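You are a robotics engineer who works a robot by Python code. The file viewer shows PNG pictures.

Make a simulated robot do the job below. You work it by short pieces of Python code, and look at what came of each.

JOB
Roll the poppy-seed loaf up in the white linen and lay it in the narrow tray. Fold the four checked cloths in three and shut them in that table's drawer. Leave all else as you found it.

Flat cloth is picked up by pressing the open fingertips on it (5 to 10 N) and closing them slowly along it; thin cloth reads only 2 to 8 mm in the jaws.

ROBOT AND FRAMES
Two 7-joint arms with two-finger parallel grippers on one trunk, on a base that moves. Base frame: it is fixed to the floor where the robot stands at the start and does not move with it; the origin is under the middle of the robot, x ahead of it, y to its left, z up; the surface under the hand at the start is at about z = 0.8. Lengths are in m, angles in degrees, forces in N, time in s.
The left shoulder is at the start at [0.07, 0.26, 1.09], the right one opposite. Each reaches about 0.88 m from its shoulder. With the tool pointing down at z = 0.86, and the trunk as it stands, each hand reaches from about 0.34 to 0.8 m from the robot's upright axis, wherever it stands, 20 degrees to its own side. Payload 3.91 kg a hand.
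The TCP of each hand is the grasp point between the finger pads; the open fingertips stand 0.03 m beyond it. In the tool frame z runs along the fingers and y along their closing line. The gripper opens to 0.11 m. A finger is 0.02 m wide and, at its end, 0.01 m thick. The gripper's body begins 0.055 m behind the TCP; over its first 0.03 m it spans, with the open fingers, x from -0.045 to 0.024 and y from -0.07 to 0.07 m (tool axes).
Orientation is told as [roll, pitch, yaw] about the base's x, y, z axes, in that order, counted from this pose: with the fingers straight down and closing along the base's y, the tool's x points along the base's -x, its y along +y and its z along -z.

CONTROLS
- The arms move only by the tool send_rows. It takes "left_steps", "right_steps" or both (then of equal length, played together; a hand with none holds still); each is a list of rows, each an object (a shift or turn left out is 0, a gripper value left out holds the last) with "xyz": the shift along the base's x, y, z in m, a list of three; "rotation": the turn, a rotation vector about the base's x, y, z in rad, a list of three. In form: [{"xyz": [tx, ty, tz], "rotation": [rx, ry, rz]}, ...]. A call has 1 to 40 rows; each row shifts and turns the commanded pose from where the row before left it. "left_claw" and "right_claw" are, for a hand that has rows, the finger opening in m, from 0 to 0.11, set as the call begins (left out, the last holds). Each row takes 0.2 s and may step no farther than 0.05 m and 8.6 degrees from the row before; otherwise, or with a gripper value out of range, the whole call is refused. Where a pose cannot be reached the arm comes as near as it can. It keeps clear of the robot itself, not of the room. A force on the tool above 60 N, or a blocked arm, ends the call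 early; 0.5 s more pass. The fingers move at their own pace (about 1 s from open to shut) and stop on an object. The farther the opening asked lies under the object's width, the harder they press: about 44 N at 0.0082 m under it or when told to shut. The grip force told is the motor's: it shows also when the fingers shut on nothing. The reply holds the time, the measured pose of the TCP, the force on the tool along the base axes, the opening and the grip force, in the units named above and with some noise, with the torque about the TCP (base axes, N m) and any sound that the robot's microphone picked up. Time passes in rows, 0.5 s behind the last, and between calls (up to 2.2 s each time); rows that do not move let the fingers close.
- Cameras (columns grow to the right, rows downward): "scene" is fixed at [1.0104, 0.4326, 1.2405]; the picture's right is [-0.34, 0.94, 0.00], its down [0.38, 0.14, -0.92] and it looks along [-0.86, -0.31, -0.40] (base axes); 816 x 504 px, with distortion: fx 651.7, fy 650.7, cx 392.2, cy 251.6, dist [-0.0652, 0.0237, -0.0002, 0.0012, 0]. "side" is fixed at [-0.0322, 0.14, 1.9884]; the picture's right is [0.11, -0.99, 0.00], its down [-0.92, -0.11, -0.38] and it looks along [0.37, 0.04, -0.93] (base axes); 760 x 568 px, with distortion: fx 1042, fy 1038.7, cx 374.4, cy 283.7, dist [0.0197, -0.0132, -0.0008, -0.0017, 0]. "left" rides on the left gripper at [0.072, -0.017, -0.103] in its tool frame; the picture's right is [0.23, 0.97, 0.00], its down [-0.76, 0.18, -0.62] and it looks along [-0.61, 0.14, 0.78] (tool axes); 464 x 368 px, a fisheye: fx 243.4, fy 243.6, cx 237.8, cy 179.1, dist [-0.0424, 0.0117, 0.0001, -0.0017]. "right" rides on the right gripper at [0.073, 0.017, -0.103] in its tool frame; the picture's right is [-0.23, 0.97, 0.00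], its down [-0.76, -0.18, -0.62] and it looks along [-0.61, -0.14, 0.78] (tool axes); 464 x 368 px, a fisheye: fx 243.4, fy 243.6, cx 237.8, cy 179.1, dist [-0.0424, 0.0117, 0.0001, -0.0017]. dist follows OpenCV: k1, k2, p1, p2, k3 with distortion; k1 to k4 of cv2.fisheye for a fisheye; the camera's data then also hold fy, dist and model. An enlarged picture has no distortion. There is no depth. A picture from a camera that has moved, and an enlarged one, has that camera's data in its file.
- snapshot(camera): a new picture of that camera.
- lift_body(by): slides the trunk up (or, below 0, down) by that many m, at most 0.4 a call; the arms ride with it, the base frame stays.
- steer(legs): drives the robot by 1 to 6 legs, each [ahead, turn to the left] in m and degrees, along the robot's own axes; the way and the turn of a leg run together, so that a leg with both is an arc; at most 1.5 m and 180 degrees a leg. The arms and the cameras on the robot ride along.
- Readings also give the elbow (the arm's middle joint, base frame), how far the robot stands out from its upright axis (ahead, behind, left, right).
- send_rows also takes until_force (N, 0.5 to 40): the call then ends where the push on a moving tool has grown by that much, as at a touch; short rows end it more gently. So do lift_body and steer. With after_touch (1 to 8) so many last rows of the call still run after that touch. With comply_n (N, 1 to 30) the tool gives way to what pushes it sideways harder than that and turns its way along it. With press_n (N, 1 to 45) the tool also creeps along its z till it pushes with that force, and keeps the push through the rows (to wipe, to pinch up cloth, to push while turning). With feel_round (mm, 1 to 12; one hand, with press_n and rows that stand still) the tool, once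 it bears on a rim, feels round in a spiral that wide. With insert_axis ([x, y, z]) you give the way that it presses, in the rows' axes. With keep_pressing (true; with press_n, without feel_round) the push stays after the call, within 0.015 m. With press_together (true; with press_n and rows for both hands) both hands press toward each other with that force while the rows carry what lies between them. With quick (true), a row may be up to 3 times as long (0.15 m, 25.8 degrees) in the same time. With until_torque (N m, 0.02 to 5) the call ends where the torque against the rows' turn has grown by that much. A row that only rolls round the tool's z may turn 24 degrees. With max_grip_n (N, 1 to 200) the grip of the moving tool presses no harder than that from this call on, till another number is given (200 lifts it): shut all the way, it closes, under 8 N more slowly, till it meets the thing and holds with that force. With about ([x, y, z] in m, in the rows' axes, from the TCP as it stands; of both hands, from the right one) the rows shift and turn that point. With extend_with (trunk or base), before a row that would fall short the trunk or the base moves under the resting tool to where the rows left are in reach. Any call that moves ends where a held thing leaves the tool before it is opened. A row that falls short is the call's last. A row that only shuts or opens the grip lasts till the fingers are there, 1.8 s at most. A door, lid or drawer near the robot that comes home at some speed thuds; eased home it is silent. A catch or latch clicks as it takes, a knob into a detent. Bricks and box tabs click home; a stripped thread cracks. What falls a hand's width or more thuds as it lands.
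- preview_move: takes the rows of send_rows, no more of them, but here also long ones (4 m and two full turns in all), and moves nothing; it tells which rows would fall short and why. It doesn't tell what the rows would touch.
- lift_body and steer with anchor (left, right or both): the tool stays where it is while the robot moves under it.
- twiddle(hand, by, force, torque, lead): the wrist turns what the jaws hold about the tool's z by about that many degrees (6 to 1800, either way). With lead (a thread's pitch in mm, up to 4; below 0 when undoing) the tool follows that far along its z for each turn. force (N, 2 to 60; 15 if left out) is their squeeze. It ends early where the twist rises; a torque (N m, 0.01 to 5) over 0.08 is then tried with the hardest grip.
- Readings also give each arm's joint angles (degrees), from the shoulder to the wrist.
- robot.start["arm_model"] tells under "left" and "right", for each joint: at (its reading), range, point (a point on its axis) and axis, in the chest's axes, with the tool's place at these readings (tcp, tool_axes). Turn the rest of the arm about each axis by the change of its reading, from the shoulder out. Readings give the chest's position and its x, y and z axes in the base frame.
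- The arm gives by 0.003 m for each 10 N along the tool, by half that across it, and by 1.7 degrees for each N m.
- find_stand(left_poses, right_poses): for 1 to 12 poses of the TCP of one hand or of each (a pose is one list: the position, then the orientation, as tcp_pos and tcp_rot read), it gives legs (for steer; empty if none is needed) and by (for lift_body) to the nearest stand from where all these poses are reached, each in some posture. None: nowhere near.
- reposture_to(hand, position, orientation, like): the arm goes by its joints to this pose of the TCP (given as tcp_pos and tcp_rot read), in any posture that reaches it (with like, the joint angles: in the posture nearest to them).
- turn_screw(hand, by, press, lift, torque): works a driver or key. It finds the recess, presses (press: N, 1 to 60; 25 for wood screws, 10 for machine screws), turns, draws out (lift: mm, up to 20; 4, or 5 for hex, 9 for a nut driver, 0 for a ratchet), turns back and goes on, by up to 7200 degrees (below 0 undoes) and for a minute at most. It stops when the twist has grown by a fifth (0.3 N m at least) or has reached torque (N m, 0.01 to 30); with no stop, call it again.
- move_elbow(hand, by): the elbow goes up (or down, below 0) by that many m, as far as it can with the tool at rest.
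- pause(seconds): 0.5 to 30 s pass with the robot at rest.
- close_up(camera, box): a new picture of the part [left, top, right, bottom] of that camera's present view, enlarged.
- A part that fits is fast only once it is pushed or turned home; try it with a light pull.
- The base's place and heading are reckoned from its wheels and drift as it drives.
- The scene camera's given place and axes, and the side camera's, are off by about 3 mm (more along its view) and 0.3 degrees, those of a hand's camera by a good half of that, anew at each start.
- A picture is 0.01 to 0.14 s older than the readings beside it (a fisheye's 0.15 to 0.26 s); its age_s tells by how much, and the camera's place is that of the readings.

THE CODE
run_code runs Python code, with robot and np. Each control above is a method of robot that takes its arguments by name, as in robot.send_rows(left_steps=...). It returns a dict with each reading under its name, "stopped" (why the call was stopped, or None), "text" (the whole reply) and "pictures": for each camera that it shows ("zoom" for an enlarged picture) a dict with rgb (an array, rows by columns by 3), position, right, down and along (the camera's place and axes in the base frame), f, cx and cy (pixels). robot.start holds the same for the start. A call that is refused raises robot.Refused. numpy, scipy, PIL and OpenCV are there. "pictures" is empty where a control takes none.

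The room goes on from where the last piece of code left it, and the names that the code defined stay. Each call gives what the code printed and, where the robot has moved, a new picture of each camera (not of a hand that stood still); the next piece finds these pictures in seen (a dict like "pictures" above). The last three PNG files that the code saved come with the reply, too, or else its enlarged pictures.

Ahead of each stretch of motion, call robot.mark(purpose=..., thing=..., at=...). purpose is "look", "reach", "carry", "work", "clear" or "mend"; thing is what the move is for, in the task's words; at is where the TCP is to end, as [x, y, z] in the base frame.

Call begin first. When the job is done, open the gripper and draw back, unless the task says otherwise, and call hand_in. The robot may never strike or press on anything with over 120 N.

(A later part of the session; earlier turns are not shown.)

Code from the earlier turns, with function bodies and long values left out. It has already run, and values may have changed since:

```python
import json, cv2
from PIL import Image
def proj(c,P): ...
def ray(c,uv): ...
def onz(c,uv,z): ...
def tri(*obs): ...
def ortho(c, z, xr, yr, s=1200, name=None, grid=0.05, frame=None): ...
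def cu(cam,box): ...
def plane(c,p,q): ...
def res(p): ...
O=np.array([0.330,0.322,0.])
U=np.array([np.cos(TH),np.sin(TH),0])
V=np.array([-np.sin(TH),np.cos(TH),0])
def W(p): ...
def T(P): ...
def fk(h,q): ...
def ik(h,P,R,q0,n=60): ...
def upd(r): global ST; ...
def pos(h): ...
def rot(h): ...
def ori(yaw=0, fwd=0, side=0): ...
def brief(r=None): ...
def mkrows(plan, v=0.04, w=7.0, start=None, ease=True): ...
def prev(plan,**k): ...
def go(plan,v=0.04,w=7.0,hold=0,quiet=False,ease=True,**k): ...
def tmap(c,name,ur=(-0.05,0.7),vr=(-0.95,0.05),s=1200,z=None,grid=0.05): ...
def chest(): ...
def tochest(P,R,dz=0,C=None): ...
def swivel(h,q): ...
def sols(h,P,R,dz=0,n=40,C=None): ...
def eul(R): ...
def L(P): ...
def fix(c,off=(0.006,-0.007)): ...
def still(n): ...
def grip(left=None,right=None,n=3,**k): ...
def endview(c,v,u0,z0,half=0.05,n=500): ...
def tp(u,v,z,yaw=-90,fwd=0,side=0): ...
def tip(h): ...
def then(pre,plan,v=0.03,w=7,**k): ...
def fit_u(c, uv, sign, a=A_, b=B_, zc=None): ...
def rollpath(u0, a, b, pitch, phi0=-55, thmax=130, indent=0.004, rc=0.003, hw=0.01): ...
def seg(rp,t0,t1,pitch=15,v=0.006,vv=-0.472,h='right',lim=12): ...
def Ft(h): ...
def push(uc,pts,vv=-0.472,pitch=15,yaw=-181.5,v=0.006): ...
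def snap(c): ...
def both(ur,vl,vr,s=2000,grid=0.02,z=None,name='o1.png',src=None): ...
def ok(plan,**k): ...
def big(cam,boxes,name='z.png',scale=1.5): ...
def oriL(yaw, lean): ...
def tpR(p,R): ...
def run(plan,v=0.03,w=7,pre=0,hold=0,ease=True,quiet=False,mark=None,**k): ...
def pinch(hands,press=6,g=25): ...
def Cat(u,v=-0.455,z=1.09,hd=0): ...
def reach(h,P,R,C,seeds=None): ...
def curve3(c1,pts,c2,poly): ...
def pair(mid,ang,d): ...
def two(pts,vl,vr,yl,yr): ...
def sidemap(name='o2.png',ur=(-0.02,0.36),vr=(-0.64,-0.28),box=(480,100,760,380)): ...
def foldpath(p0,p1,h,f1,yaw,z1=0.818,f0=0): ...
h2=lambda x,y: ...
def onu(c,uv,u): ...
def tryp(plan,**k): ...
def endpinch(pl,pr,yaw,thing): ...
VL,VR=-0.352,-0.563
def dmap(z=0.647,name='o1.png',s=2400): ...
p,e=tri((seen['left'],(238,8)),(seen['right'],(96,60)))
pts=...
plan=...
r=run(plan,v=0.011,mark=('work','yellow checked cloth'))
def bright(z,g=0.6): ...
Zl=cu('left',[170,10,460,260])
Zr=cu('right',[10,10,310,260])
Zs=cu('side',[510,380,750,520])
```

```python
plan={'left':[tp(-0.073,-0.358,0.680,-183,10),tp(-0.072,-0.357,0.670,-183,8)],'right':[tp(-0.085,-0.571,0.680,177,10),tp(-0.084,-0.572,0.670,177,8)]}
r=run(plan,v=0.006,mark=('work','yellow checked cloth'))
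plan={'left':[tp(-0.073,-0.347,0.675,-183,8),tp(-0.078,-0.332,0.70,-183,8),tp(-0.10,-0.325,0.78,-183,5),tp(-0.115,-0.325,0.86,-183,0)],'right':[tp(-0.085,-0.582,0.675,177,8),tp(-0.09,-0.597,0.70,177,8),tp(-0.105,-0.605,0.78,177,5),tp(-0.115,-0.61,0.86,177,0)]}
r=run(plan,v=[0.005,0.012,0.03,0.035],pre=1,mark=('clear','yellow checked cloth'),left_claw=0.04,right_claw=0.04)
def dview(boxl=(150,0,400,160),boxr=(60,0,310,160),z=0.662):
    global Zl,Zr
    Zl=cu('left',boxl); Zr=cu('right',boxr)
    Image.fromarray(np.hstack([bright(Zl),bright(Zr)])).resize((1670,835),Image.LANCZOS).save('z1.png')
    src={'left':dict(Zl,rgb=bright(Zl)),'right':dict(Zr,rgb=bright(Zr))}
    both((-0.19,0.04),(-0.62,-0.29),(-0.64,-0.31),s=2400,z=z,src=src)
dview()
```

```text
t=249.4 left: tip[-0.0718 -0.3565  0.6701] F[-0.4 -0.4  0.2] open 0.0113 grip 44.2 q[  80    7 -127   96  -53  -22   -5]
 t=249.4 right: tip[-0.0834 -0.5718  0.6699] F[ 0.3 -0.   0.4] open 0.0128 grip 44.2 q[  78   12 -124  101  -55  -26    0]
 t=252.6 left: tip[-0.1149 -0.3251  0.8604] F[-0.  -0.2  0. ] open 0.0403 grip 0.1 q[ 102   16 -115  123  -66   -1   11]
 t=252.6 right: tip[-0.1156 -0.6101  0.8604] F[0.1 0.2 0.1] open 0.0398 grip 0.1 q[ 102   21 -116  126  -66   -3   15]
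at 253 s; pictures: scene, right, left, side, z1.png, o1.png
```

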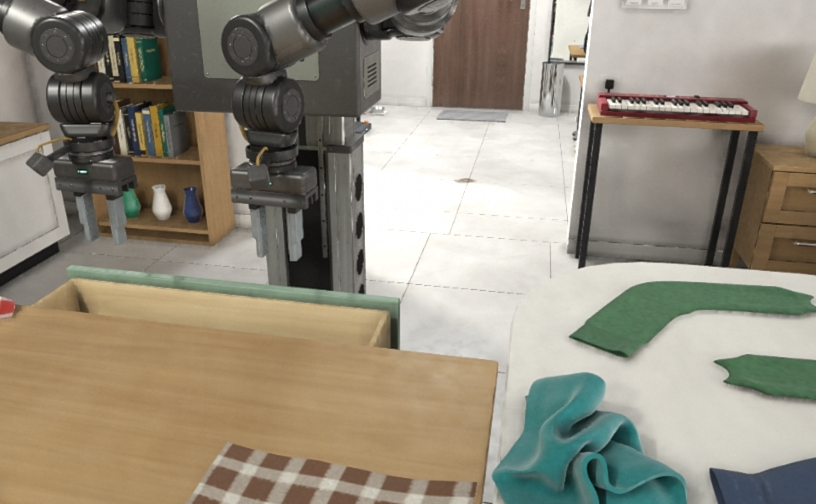

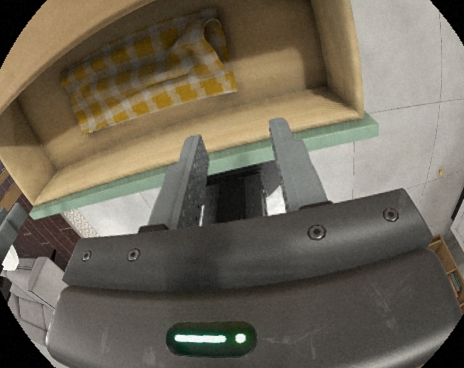

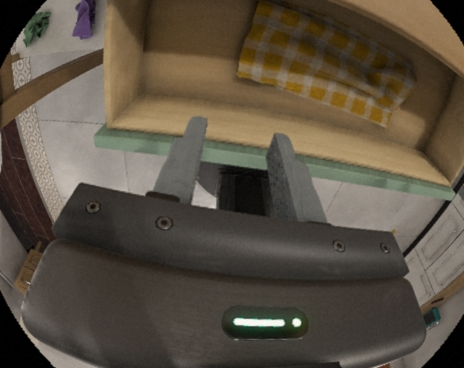

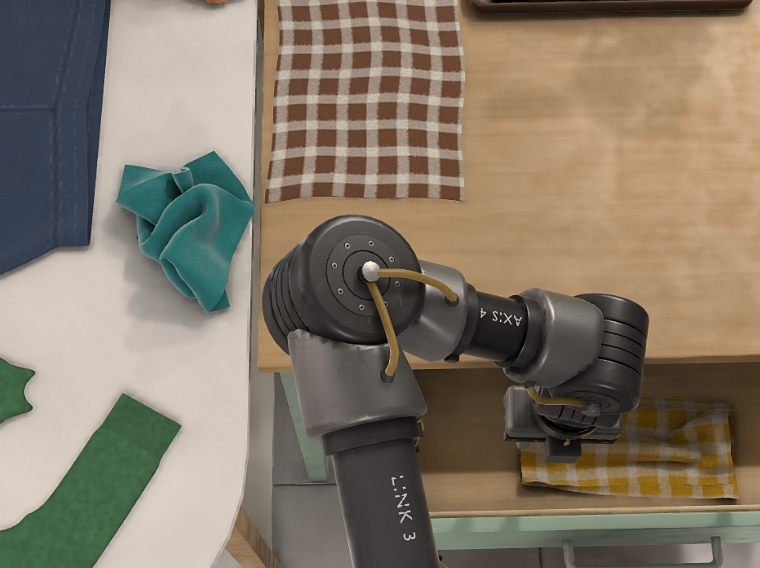

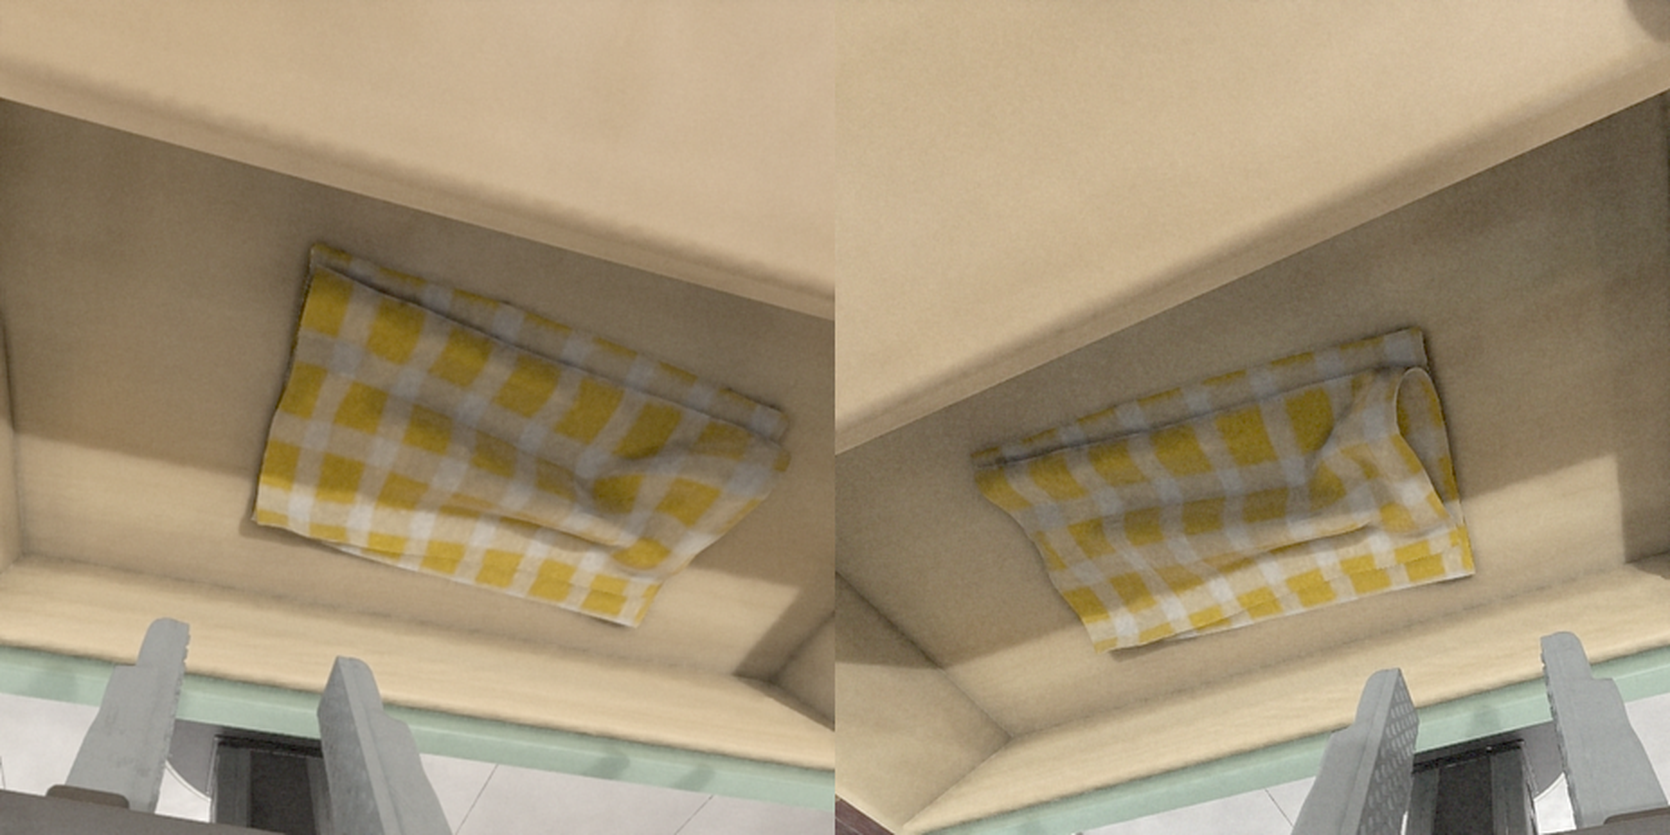

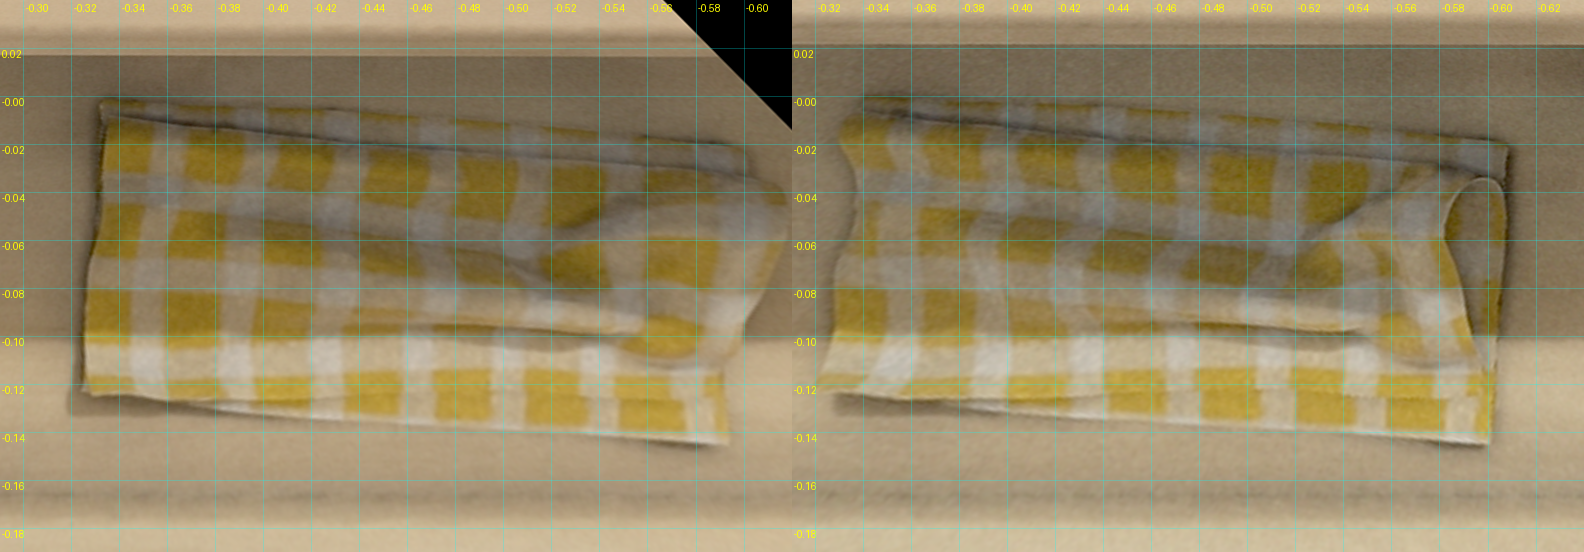

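```python
S={c:snap(c) for c in ('scene','side','left','right')}
Image.fromarray(S['scene']['rgb']).resize((1632,1008),Image.LANCZOS).save('a.png')
Image.fromarray(S['side']['rgb']).resize((1520,1136),Image.LANCZOS).save('b.png')
Image.fromarray(np.hstack([bright(S['left']),bright(S['right'])])).resize((1856,736),Image.LANCZOS).save('c.png')
brief()
print(O,U,V)
```

```text
t=252.6 stopped=None
 left: T[-0.1149 -0.325   0.8904] rot[0.1, 0.1, -174.9] F[0.0, -0.2, 0.0] open 0.0403 grip 0.1 q[102.3, 16.0, -114.8, 122.8, -65.7, -1.3, 10.6] elb[-0.092 -0.113  1.254]
 right: T[-0.1157 -0.61    0.8904] rot[0.2, 0.3, -174.8] F[0.1, 0.2, 0.1] open 0.0398 grip 0.1 q[102.5, 21.2, -115.7, 125.9, -66.5, -2.8, 14.8] elb[-0.097 -0.822  1.253]
 base T[-0.527  -0.4509] hd 0.3 chest z 1.1879
[0.33  0.322 0.   ] [0.99   0.1409 0.    ] [-0.1409  0.99    0.    ]
at 253 s; pictures: a.png, b.png, c.png
```

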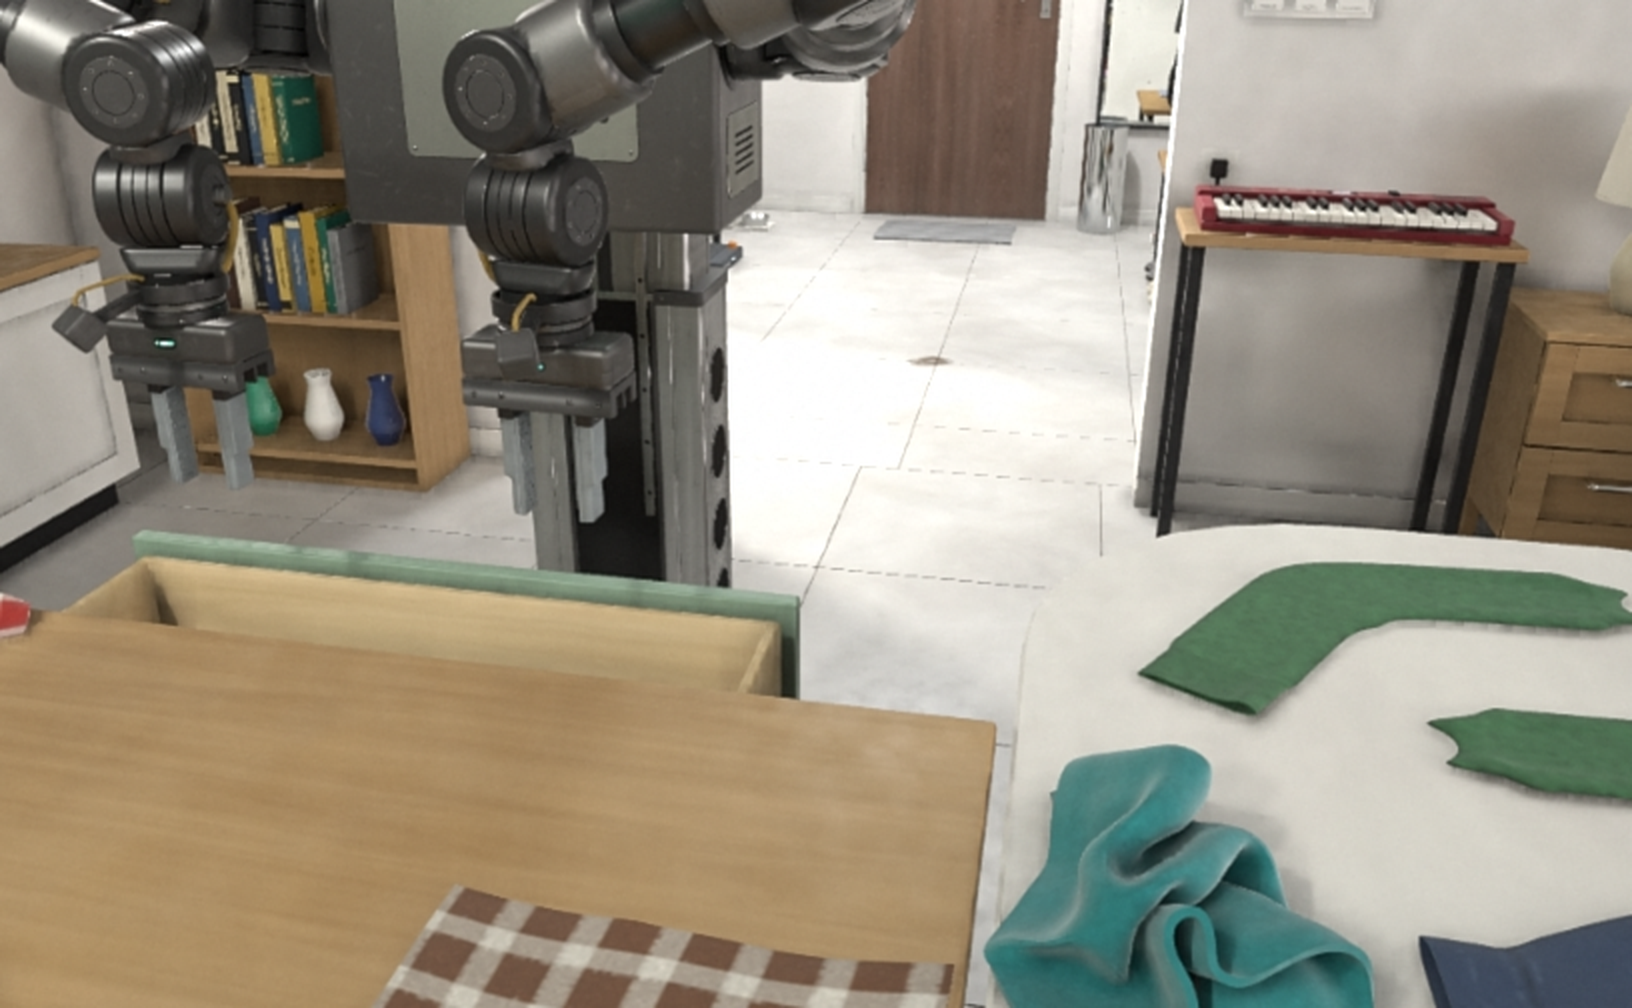

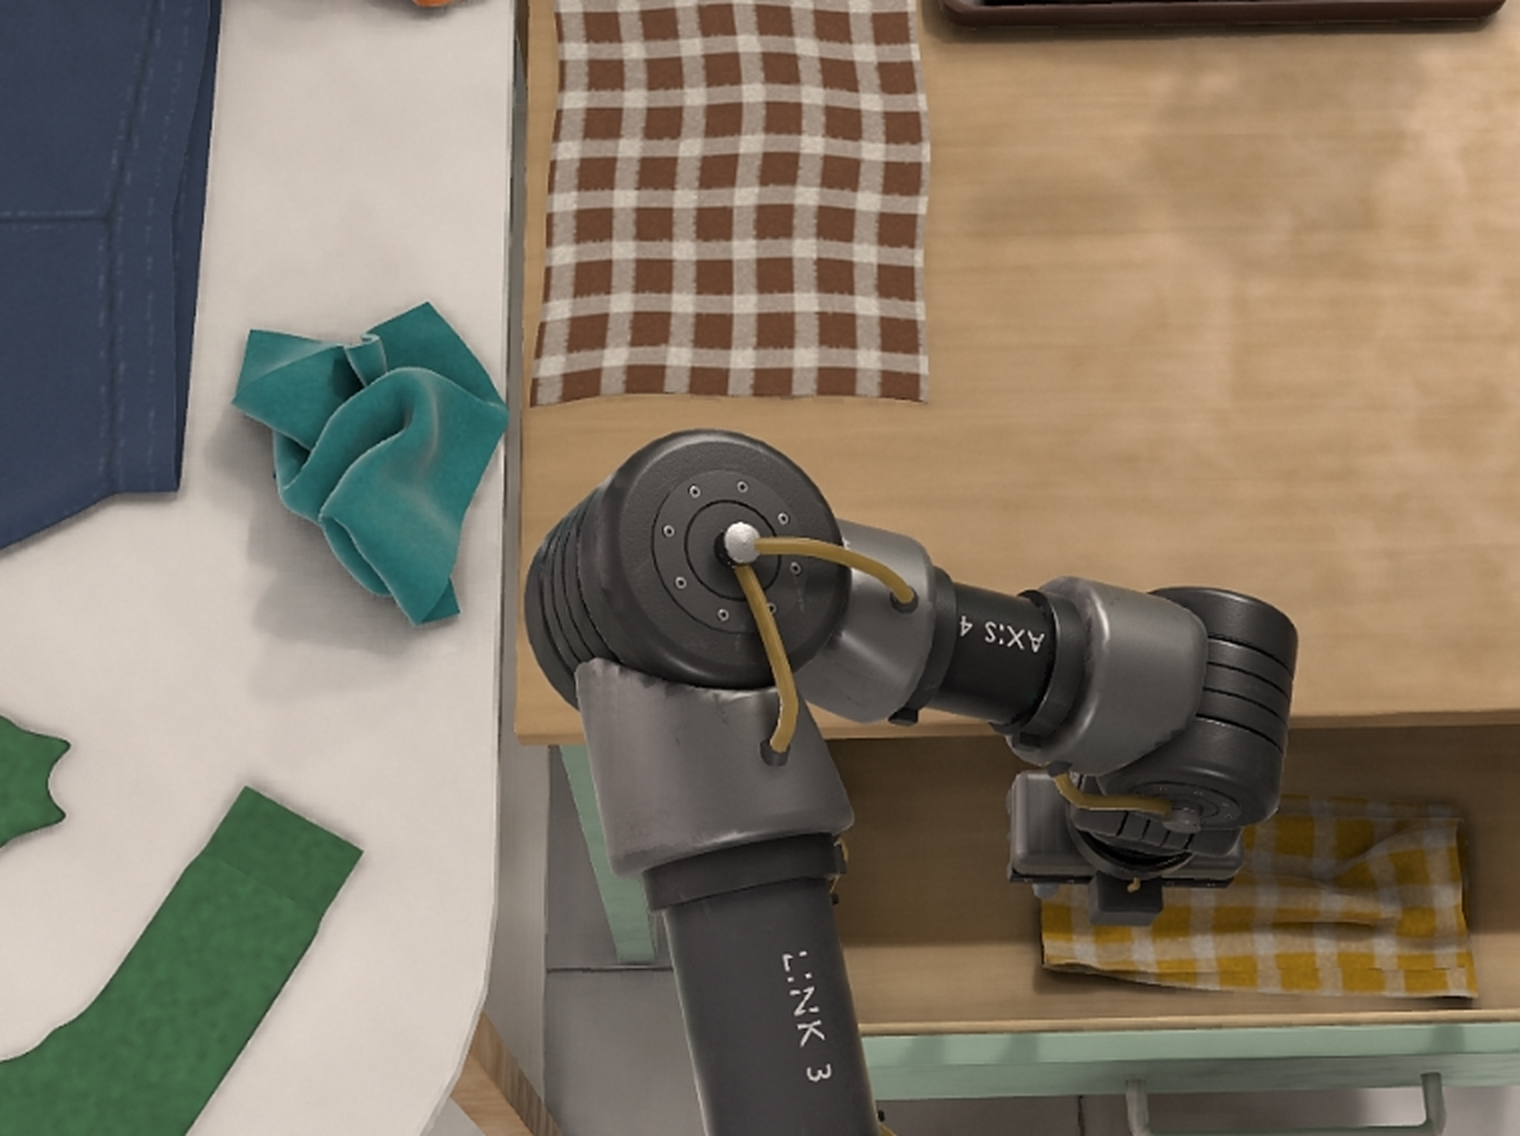

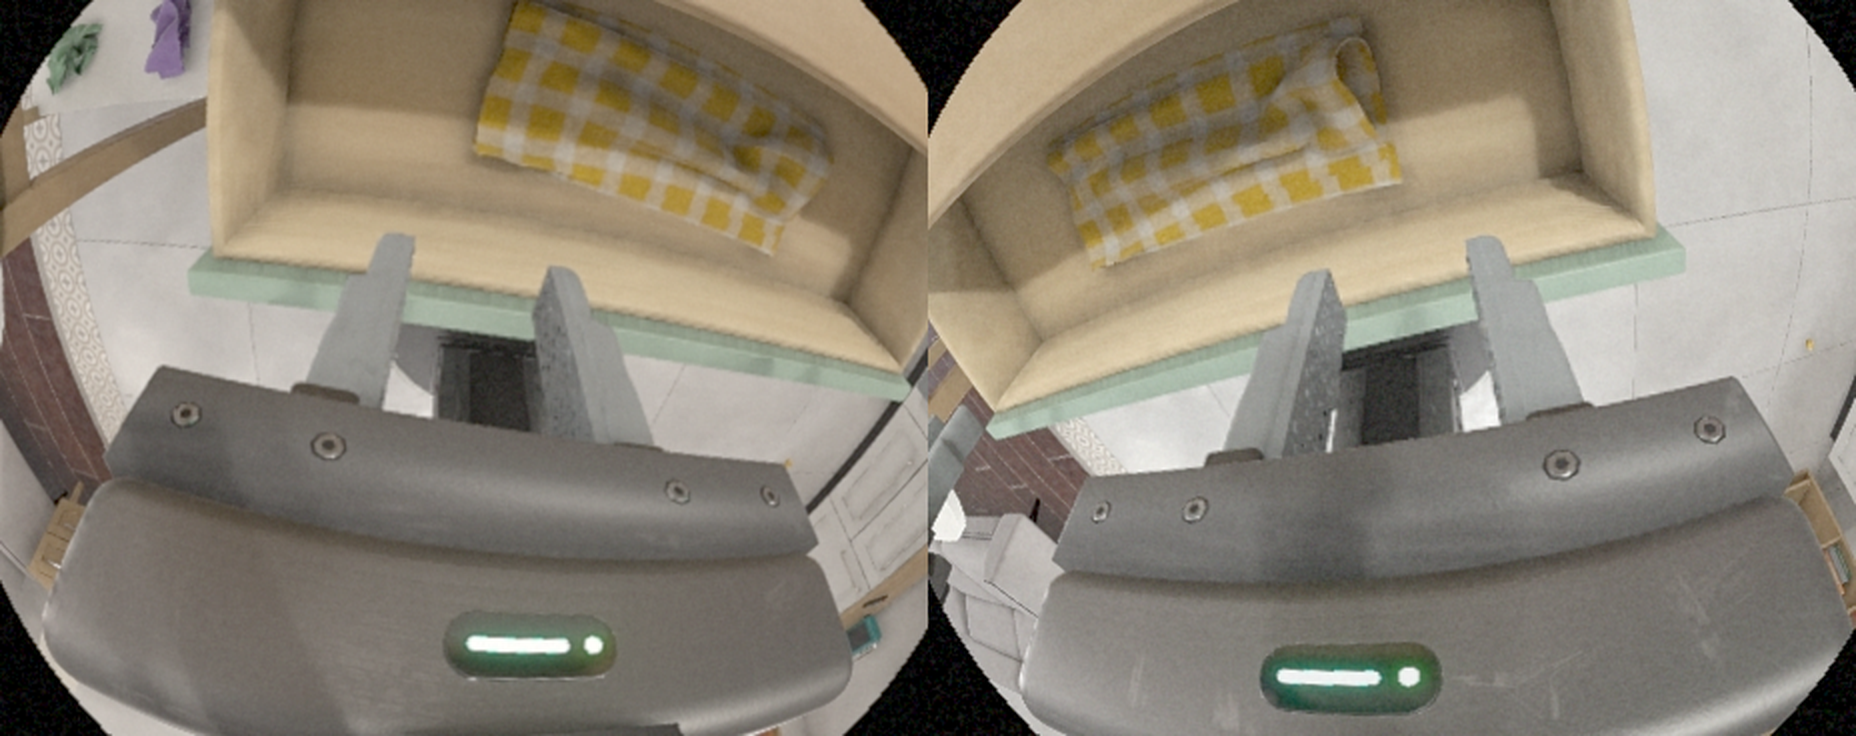

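```python
Zr=cu('right',(130,0,270,120)); Zl=cu('left',(320,30,440,140)); Zs=cu('side',(620,380,760,510))
Image.fromarray(np.hstack([cv2.resize(bright(z),(800,700)) for z in (Zl,Zr)])).save('a.png')
Image.fromarray(bright(Zs)).save('b.png')
tmap(dict(Zr,rgb=bright(Zr)),'c.png',(-0.18,0.02),(-0.66,-0.46),4000,z=0.662,grid=0.02)
print(Zl['rgb'].shape,Zr['rgb'].shape,Zs['rgb'].shape)
```

```text
(464, 464, 3) (464, 464, 3) (568, 760, 3)
at 253 s; pictures: a.png, b.png, c.png
```

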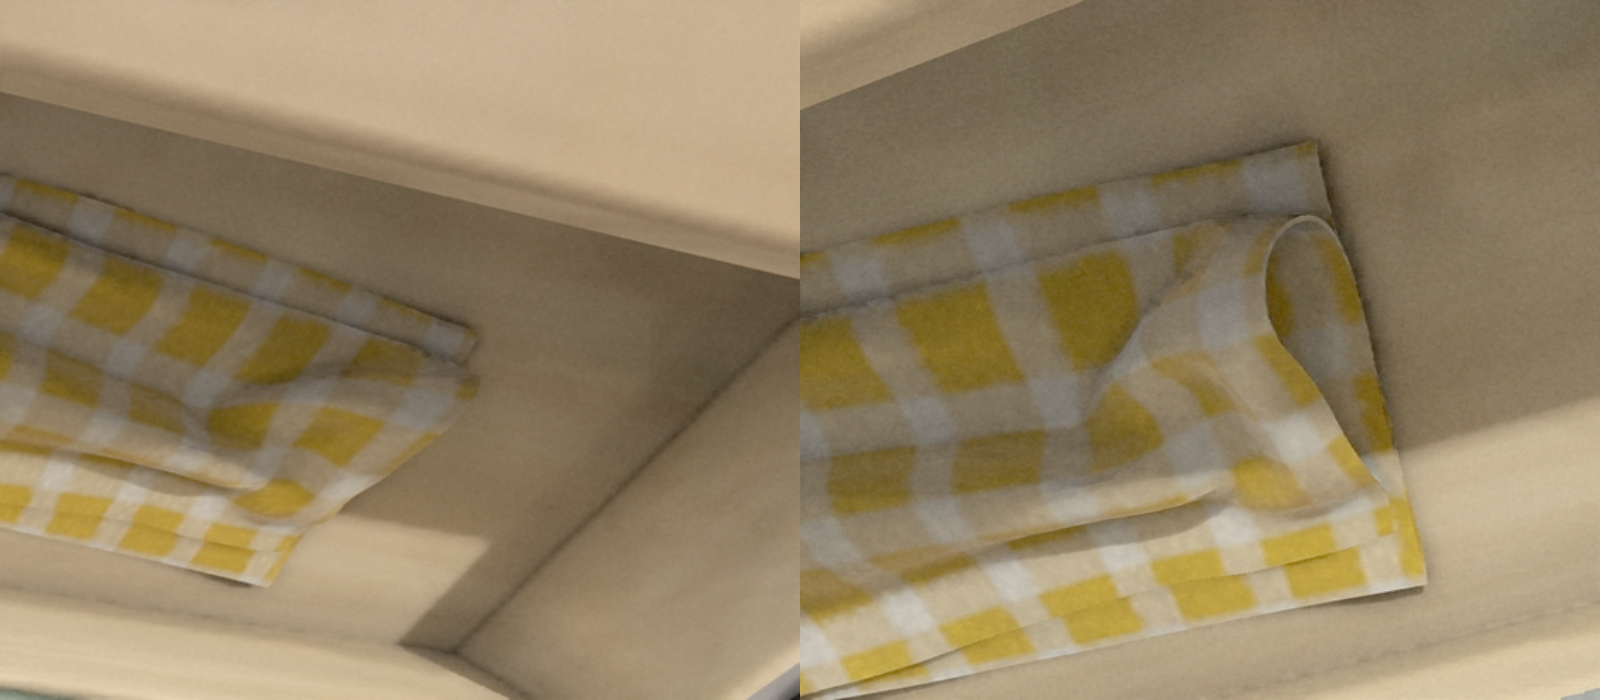

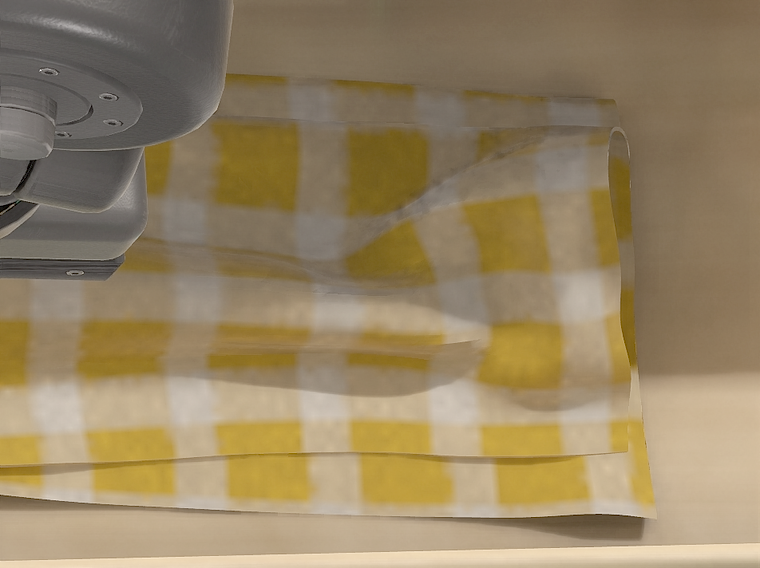

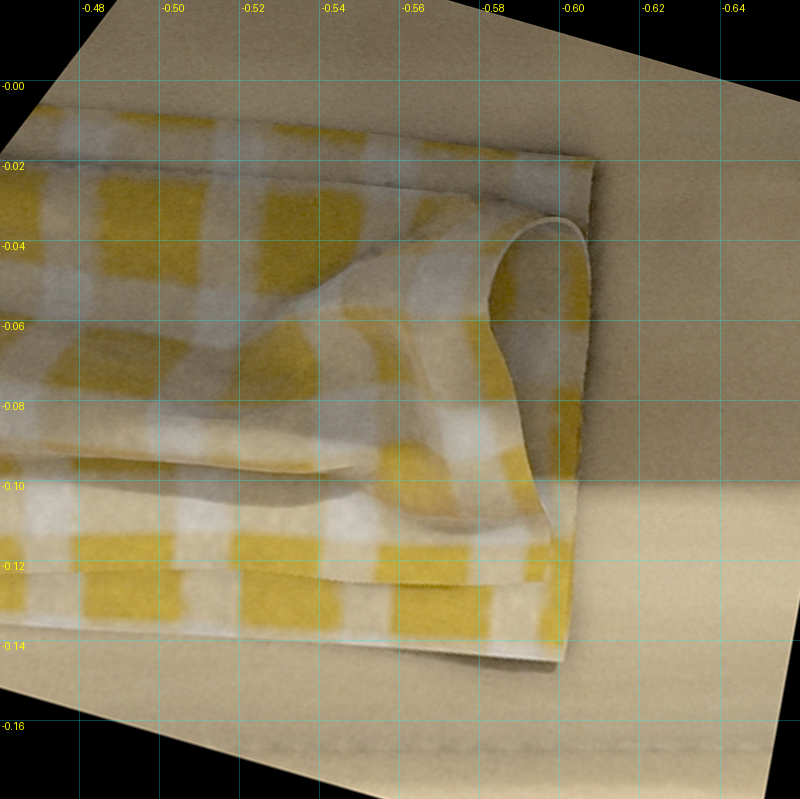

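```python
r=run({'right':[tp(-0.116,-0.565,0.76,177,0),tp(-0.116,-0.557,0.682,177,-1)]},v=0.04,right_claw=0.045,mark=('work','yellow checked cloth'))
r=run({'right':[tp(-0.116,-0.557,0.655,177,-1)]},v=0.004,ease=False,until_force=2.0)
print(r['stopped'])
```

```text
t=254.3 right: tip[-0.1155 -0.557   0.6813] F[-0.  -0.1  0.4] open 0.0448 grip 0.1 q[  80   10 -123  101  -57  -15    2]
 t=256.1 right: tip[-0.1166 -0.5572  0.6548] F[0.  0.1 0.5] open 0.0448 grip 0.1 q[  77   10 -124   97  -55  -16   -1]
None
at 256 s; pictures: scene, right, side
```

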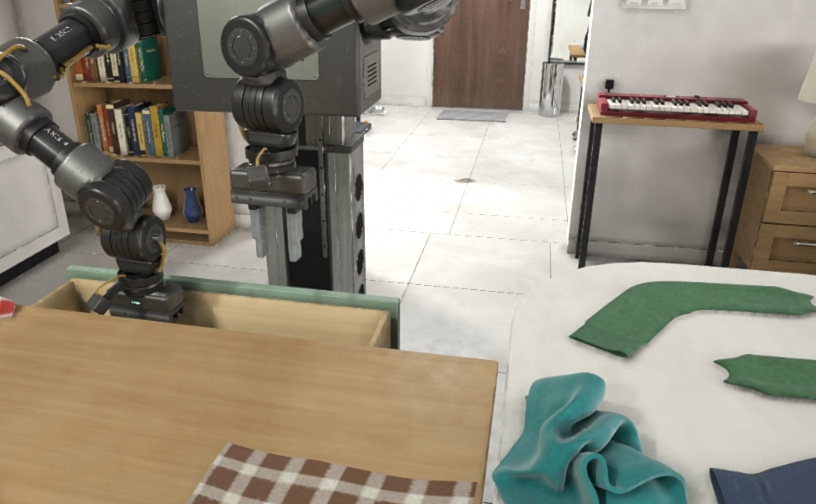

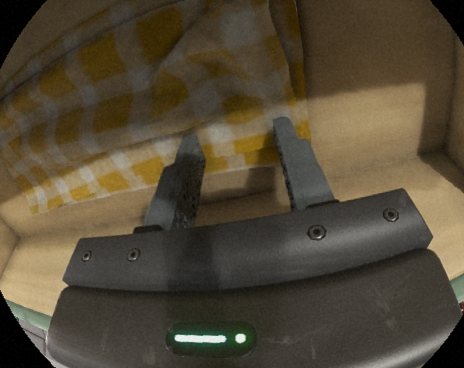

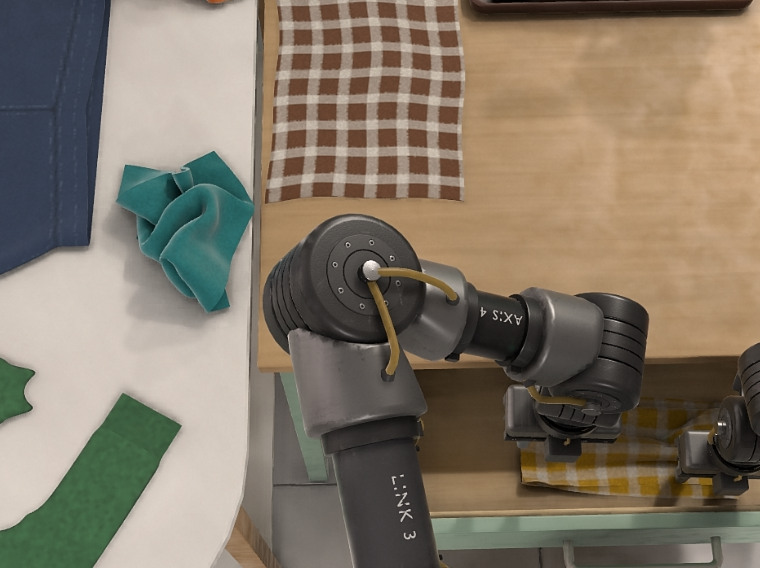

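```python
r=run({'right':[tp(-0.1165,-0.557,0.638,177,-1)]},v=0.0025,ease=False,until_force=1.5)
print(r['stopped'])
Image.fromarray(bright(cu('right',(100,0,360,200)))).resize((1000,1000)).save('a.png')
```

```text
t=257.3 right: tip[-0.1163 -0.5571  0.6527] F[ 0.1 -0.   1.4] open 0.0448 grip 0.3 q[  76   10 -124   97  -55  -16   -1]
  >> stopped in row 3 (right hand): the force on the tool changed by as much as was asked; the commanded pose now lies on the row's line, as far along as the tool got
stopped in row 3 (right hand): the force on the tool changed by as much as was asked; the commanded pose now lies on the row's line, as far along as the tool got
at 257 s; pictures: scene, side, a.png
```

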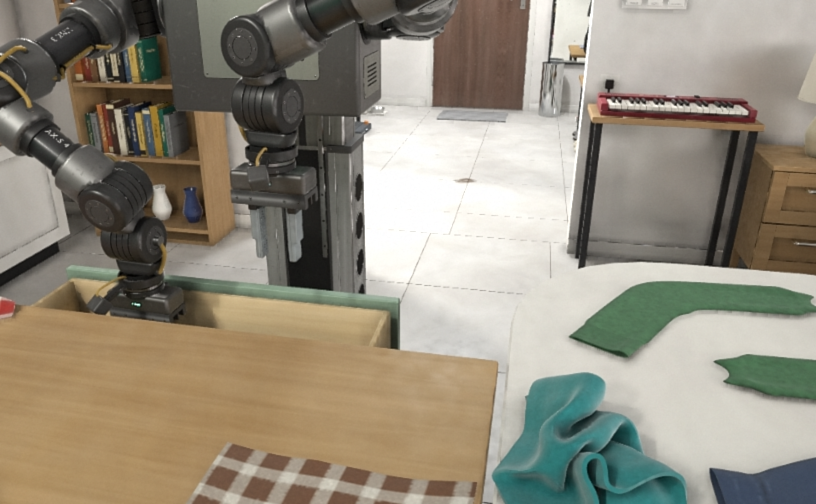

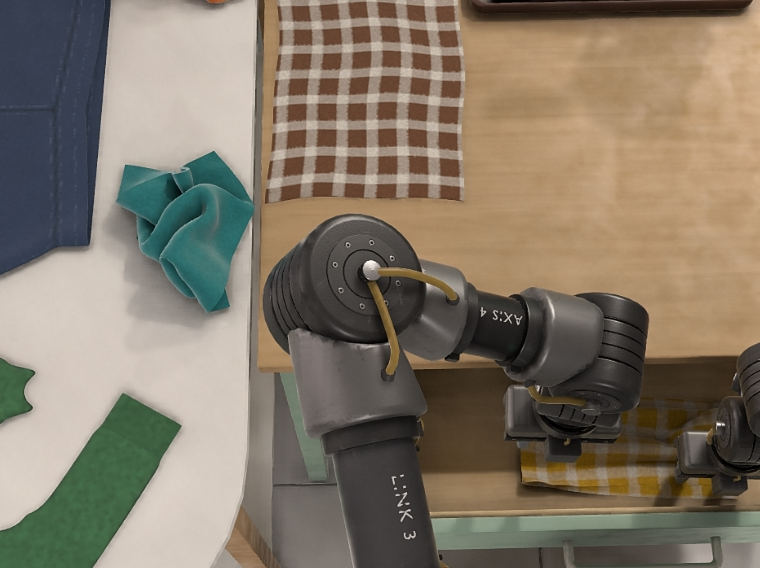

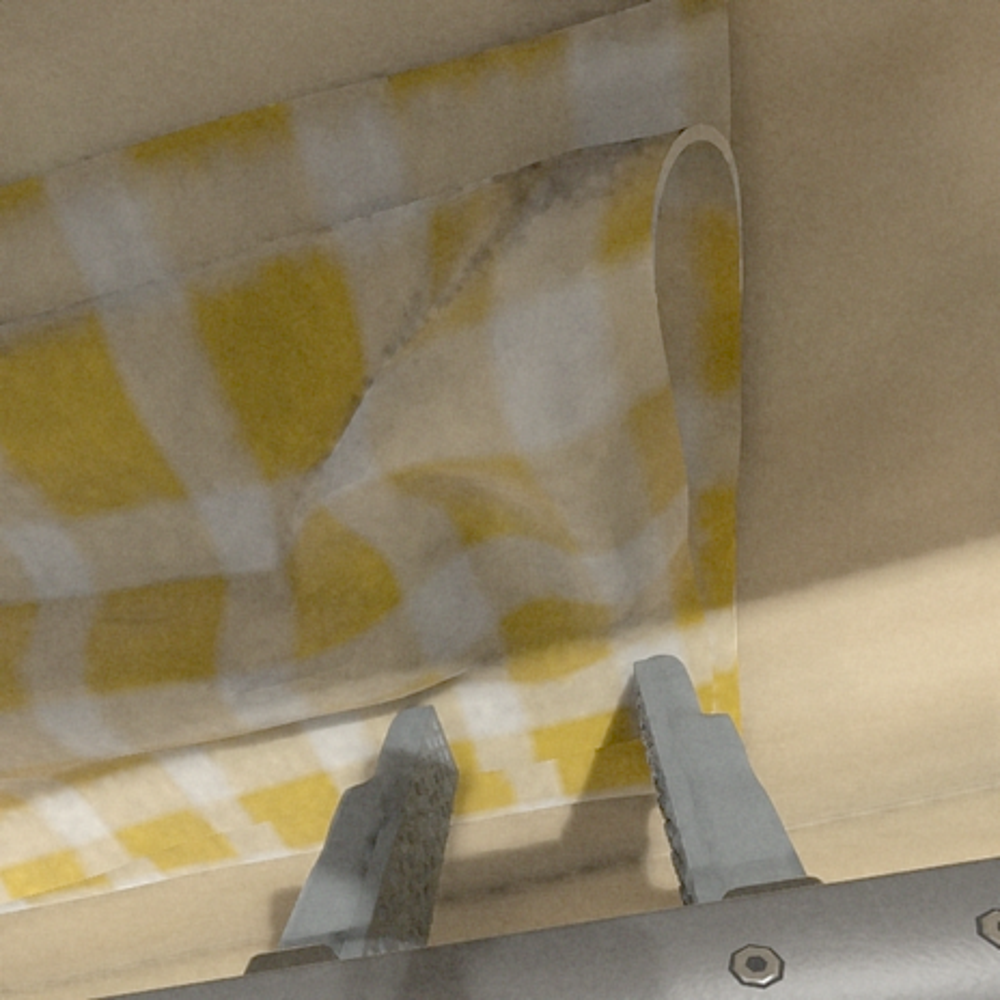

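```python
r=run({'right':[tp(-0.138,-0.557,0.6535,177,-8)]},v=0.004,w=2,ease=False,press_n=2.0)
print(r['stopped'])
Image.fromarray(bright(cu('right',(100,0,360,200)))).resize((1000,1000)).save('a.png')
```

```text
t=258.9 right: tip[-0.1377 -0.5568  0.6536] F[0.3 0.2 1.2] open 0.0448 grip 0.1 q[  76   10 -123   96  -56  -10   -2]
None
at 259 s; pictures: scene, right, side, a.png
```

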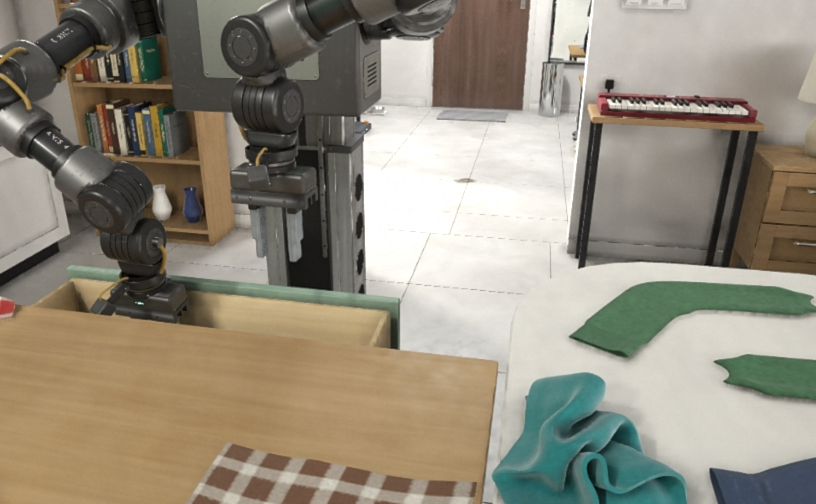

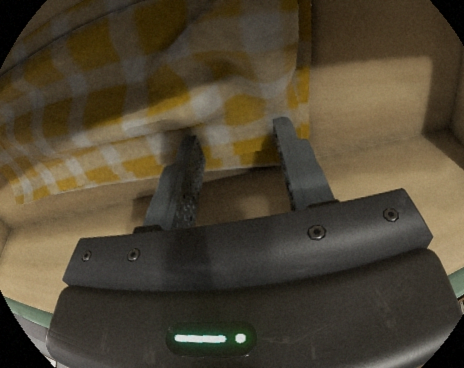

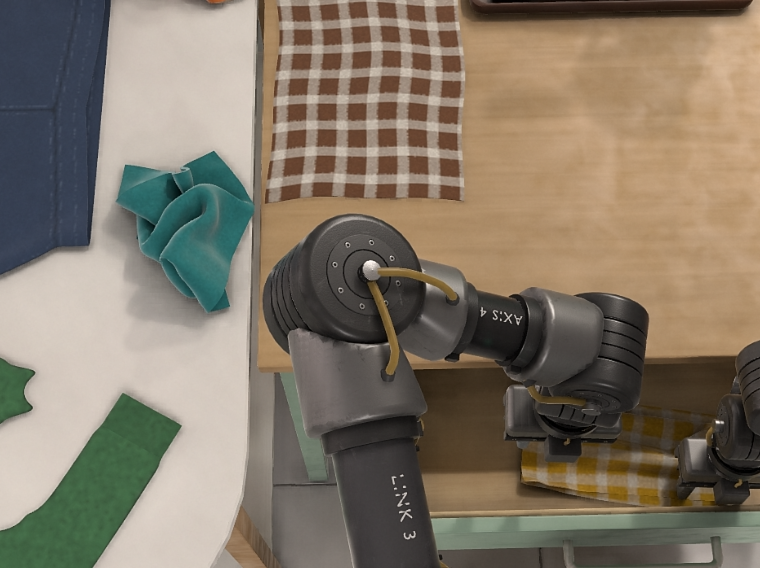

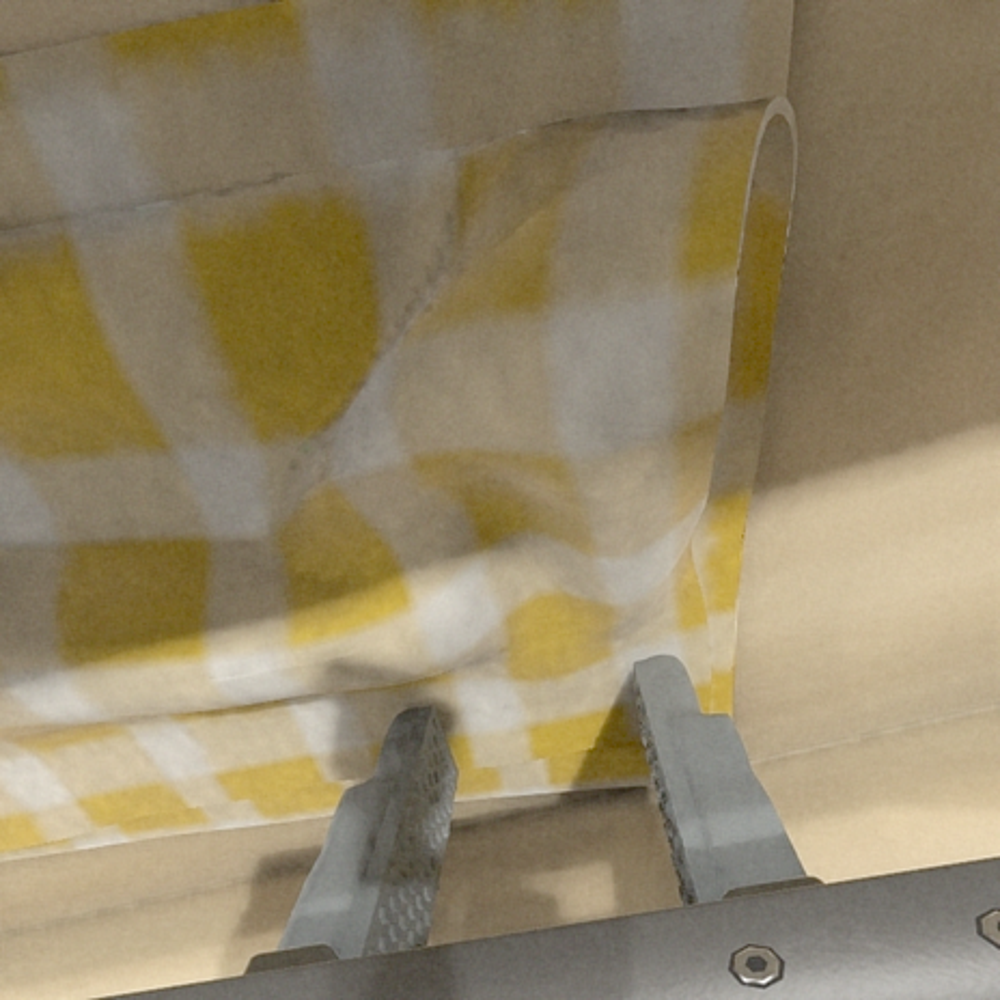

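```python
r=run({'right':[tp(-0.110,-0.557,0.6532,177,1)]},v=0.005,w=2,ease=False,press_n=2.0,mark=('mend','yellow checked cloth'))
print(r['stopped'])
Image.fromarray(bright(cu('right',(100,0,360,200)))).resize((1000,1000)).save('a.png')
```

```text
t=260.4 right: tip[-0.1103 -0.5571  0.6528] F[-0.5  0.1  1.3] open 0.0448 grip 0.1 q[  76   10 -124   97  -55  -19   -1]
None
at 260 s; pictures: scene, right, side, a.png
```

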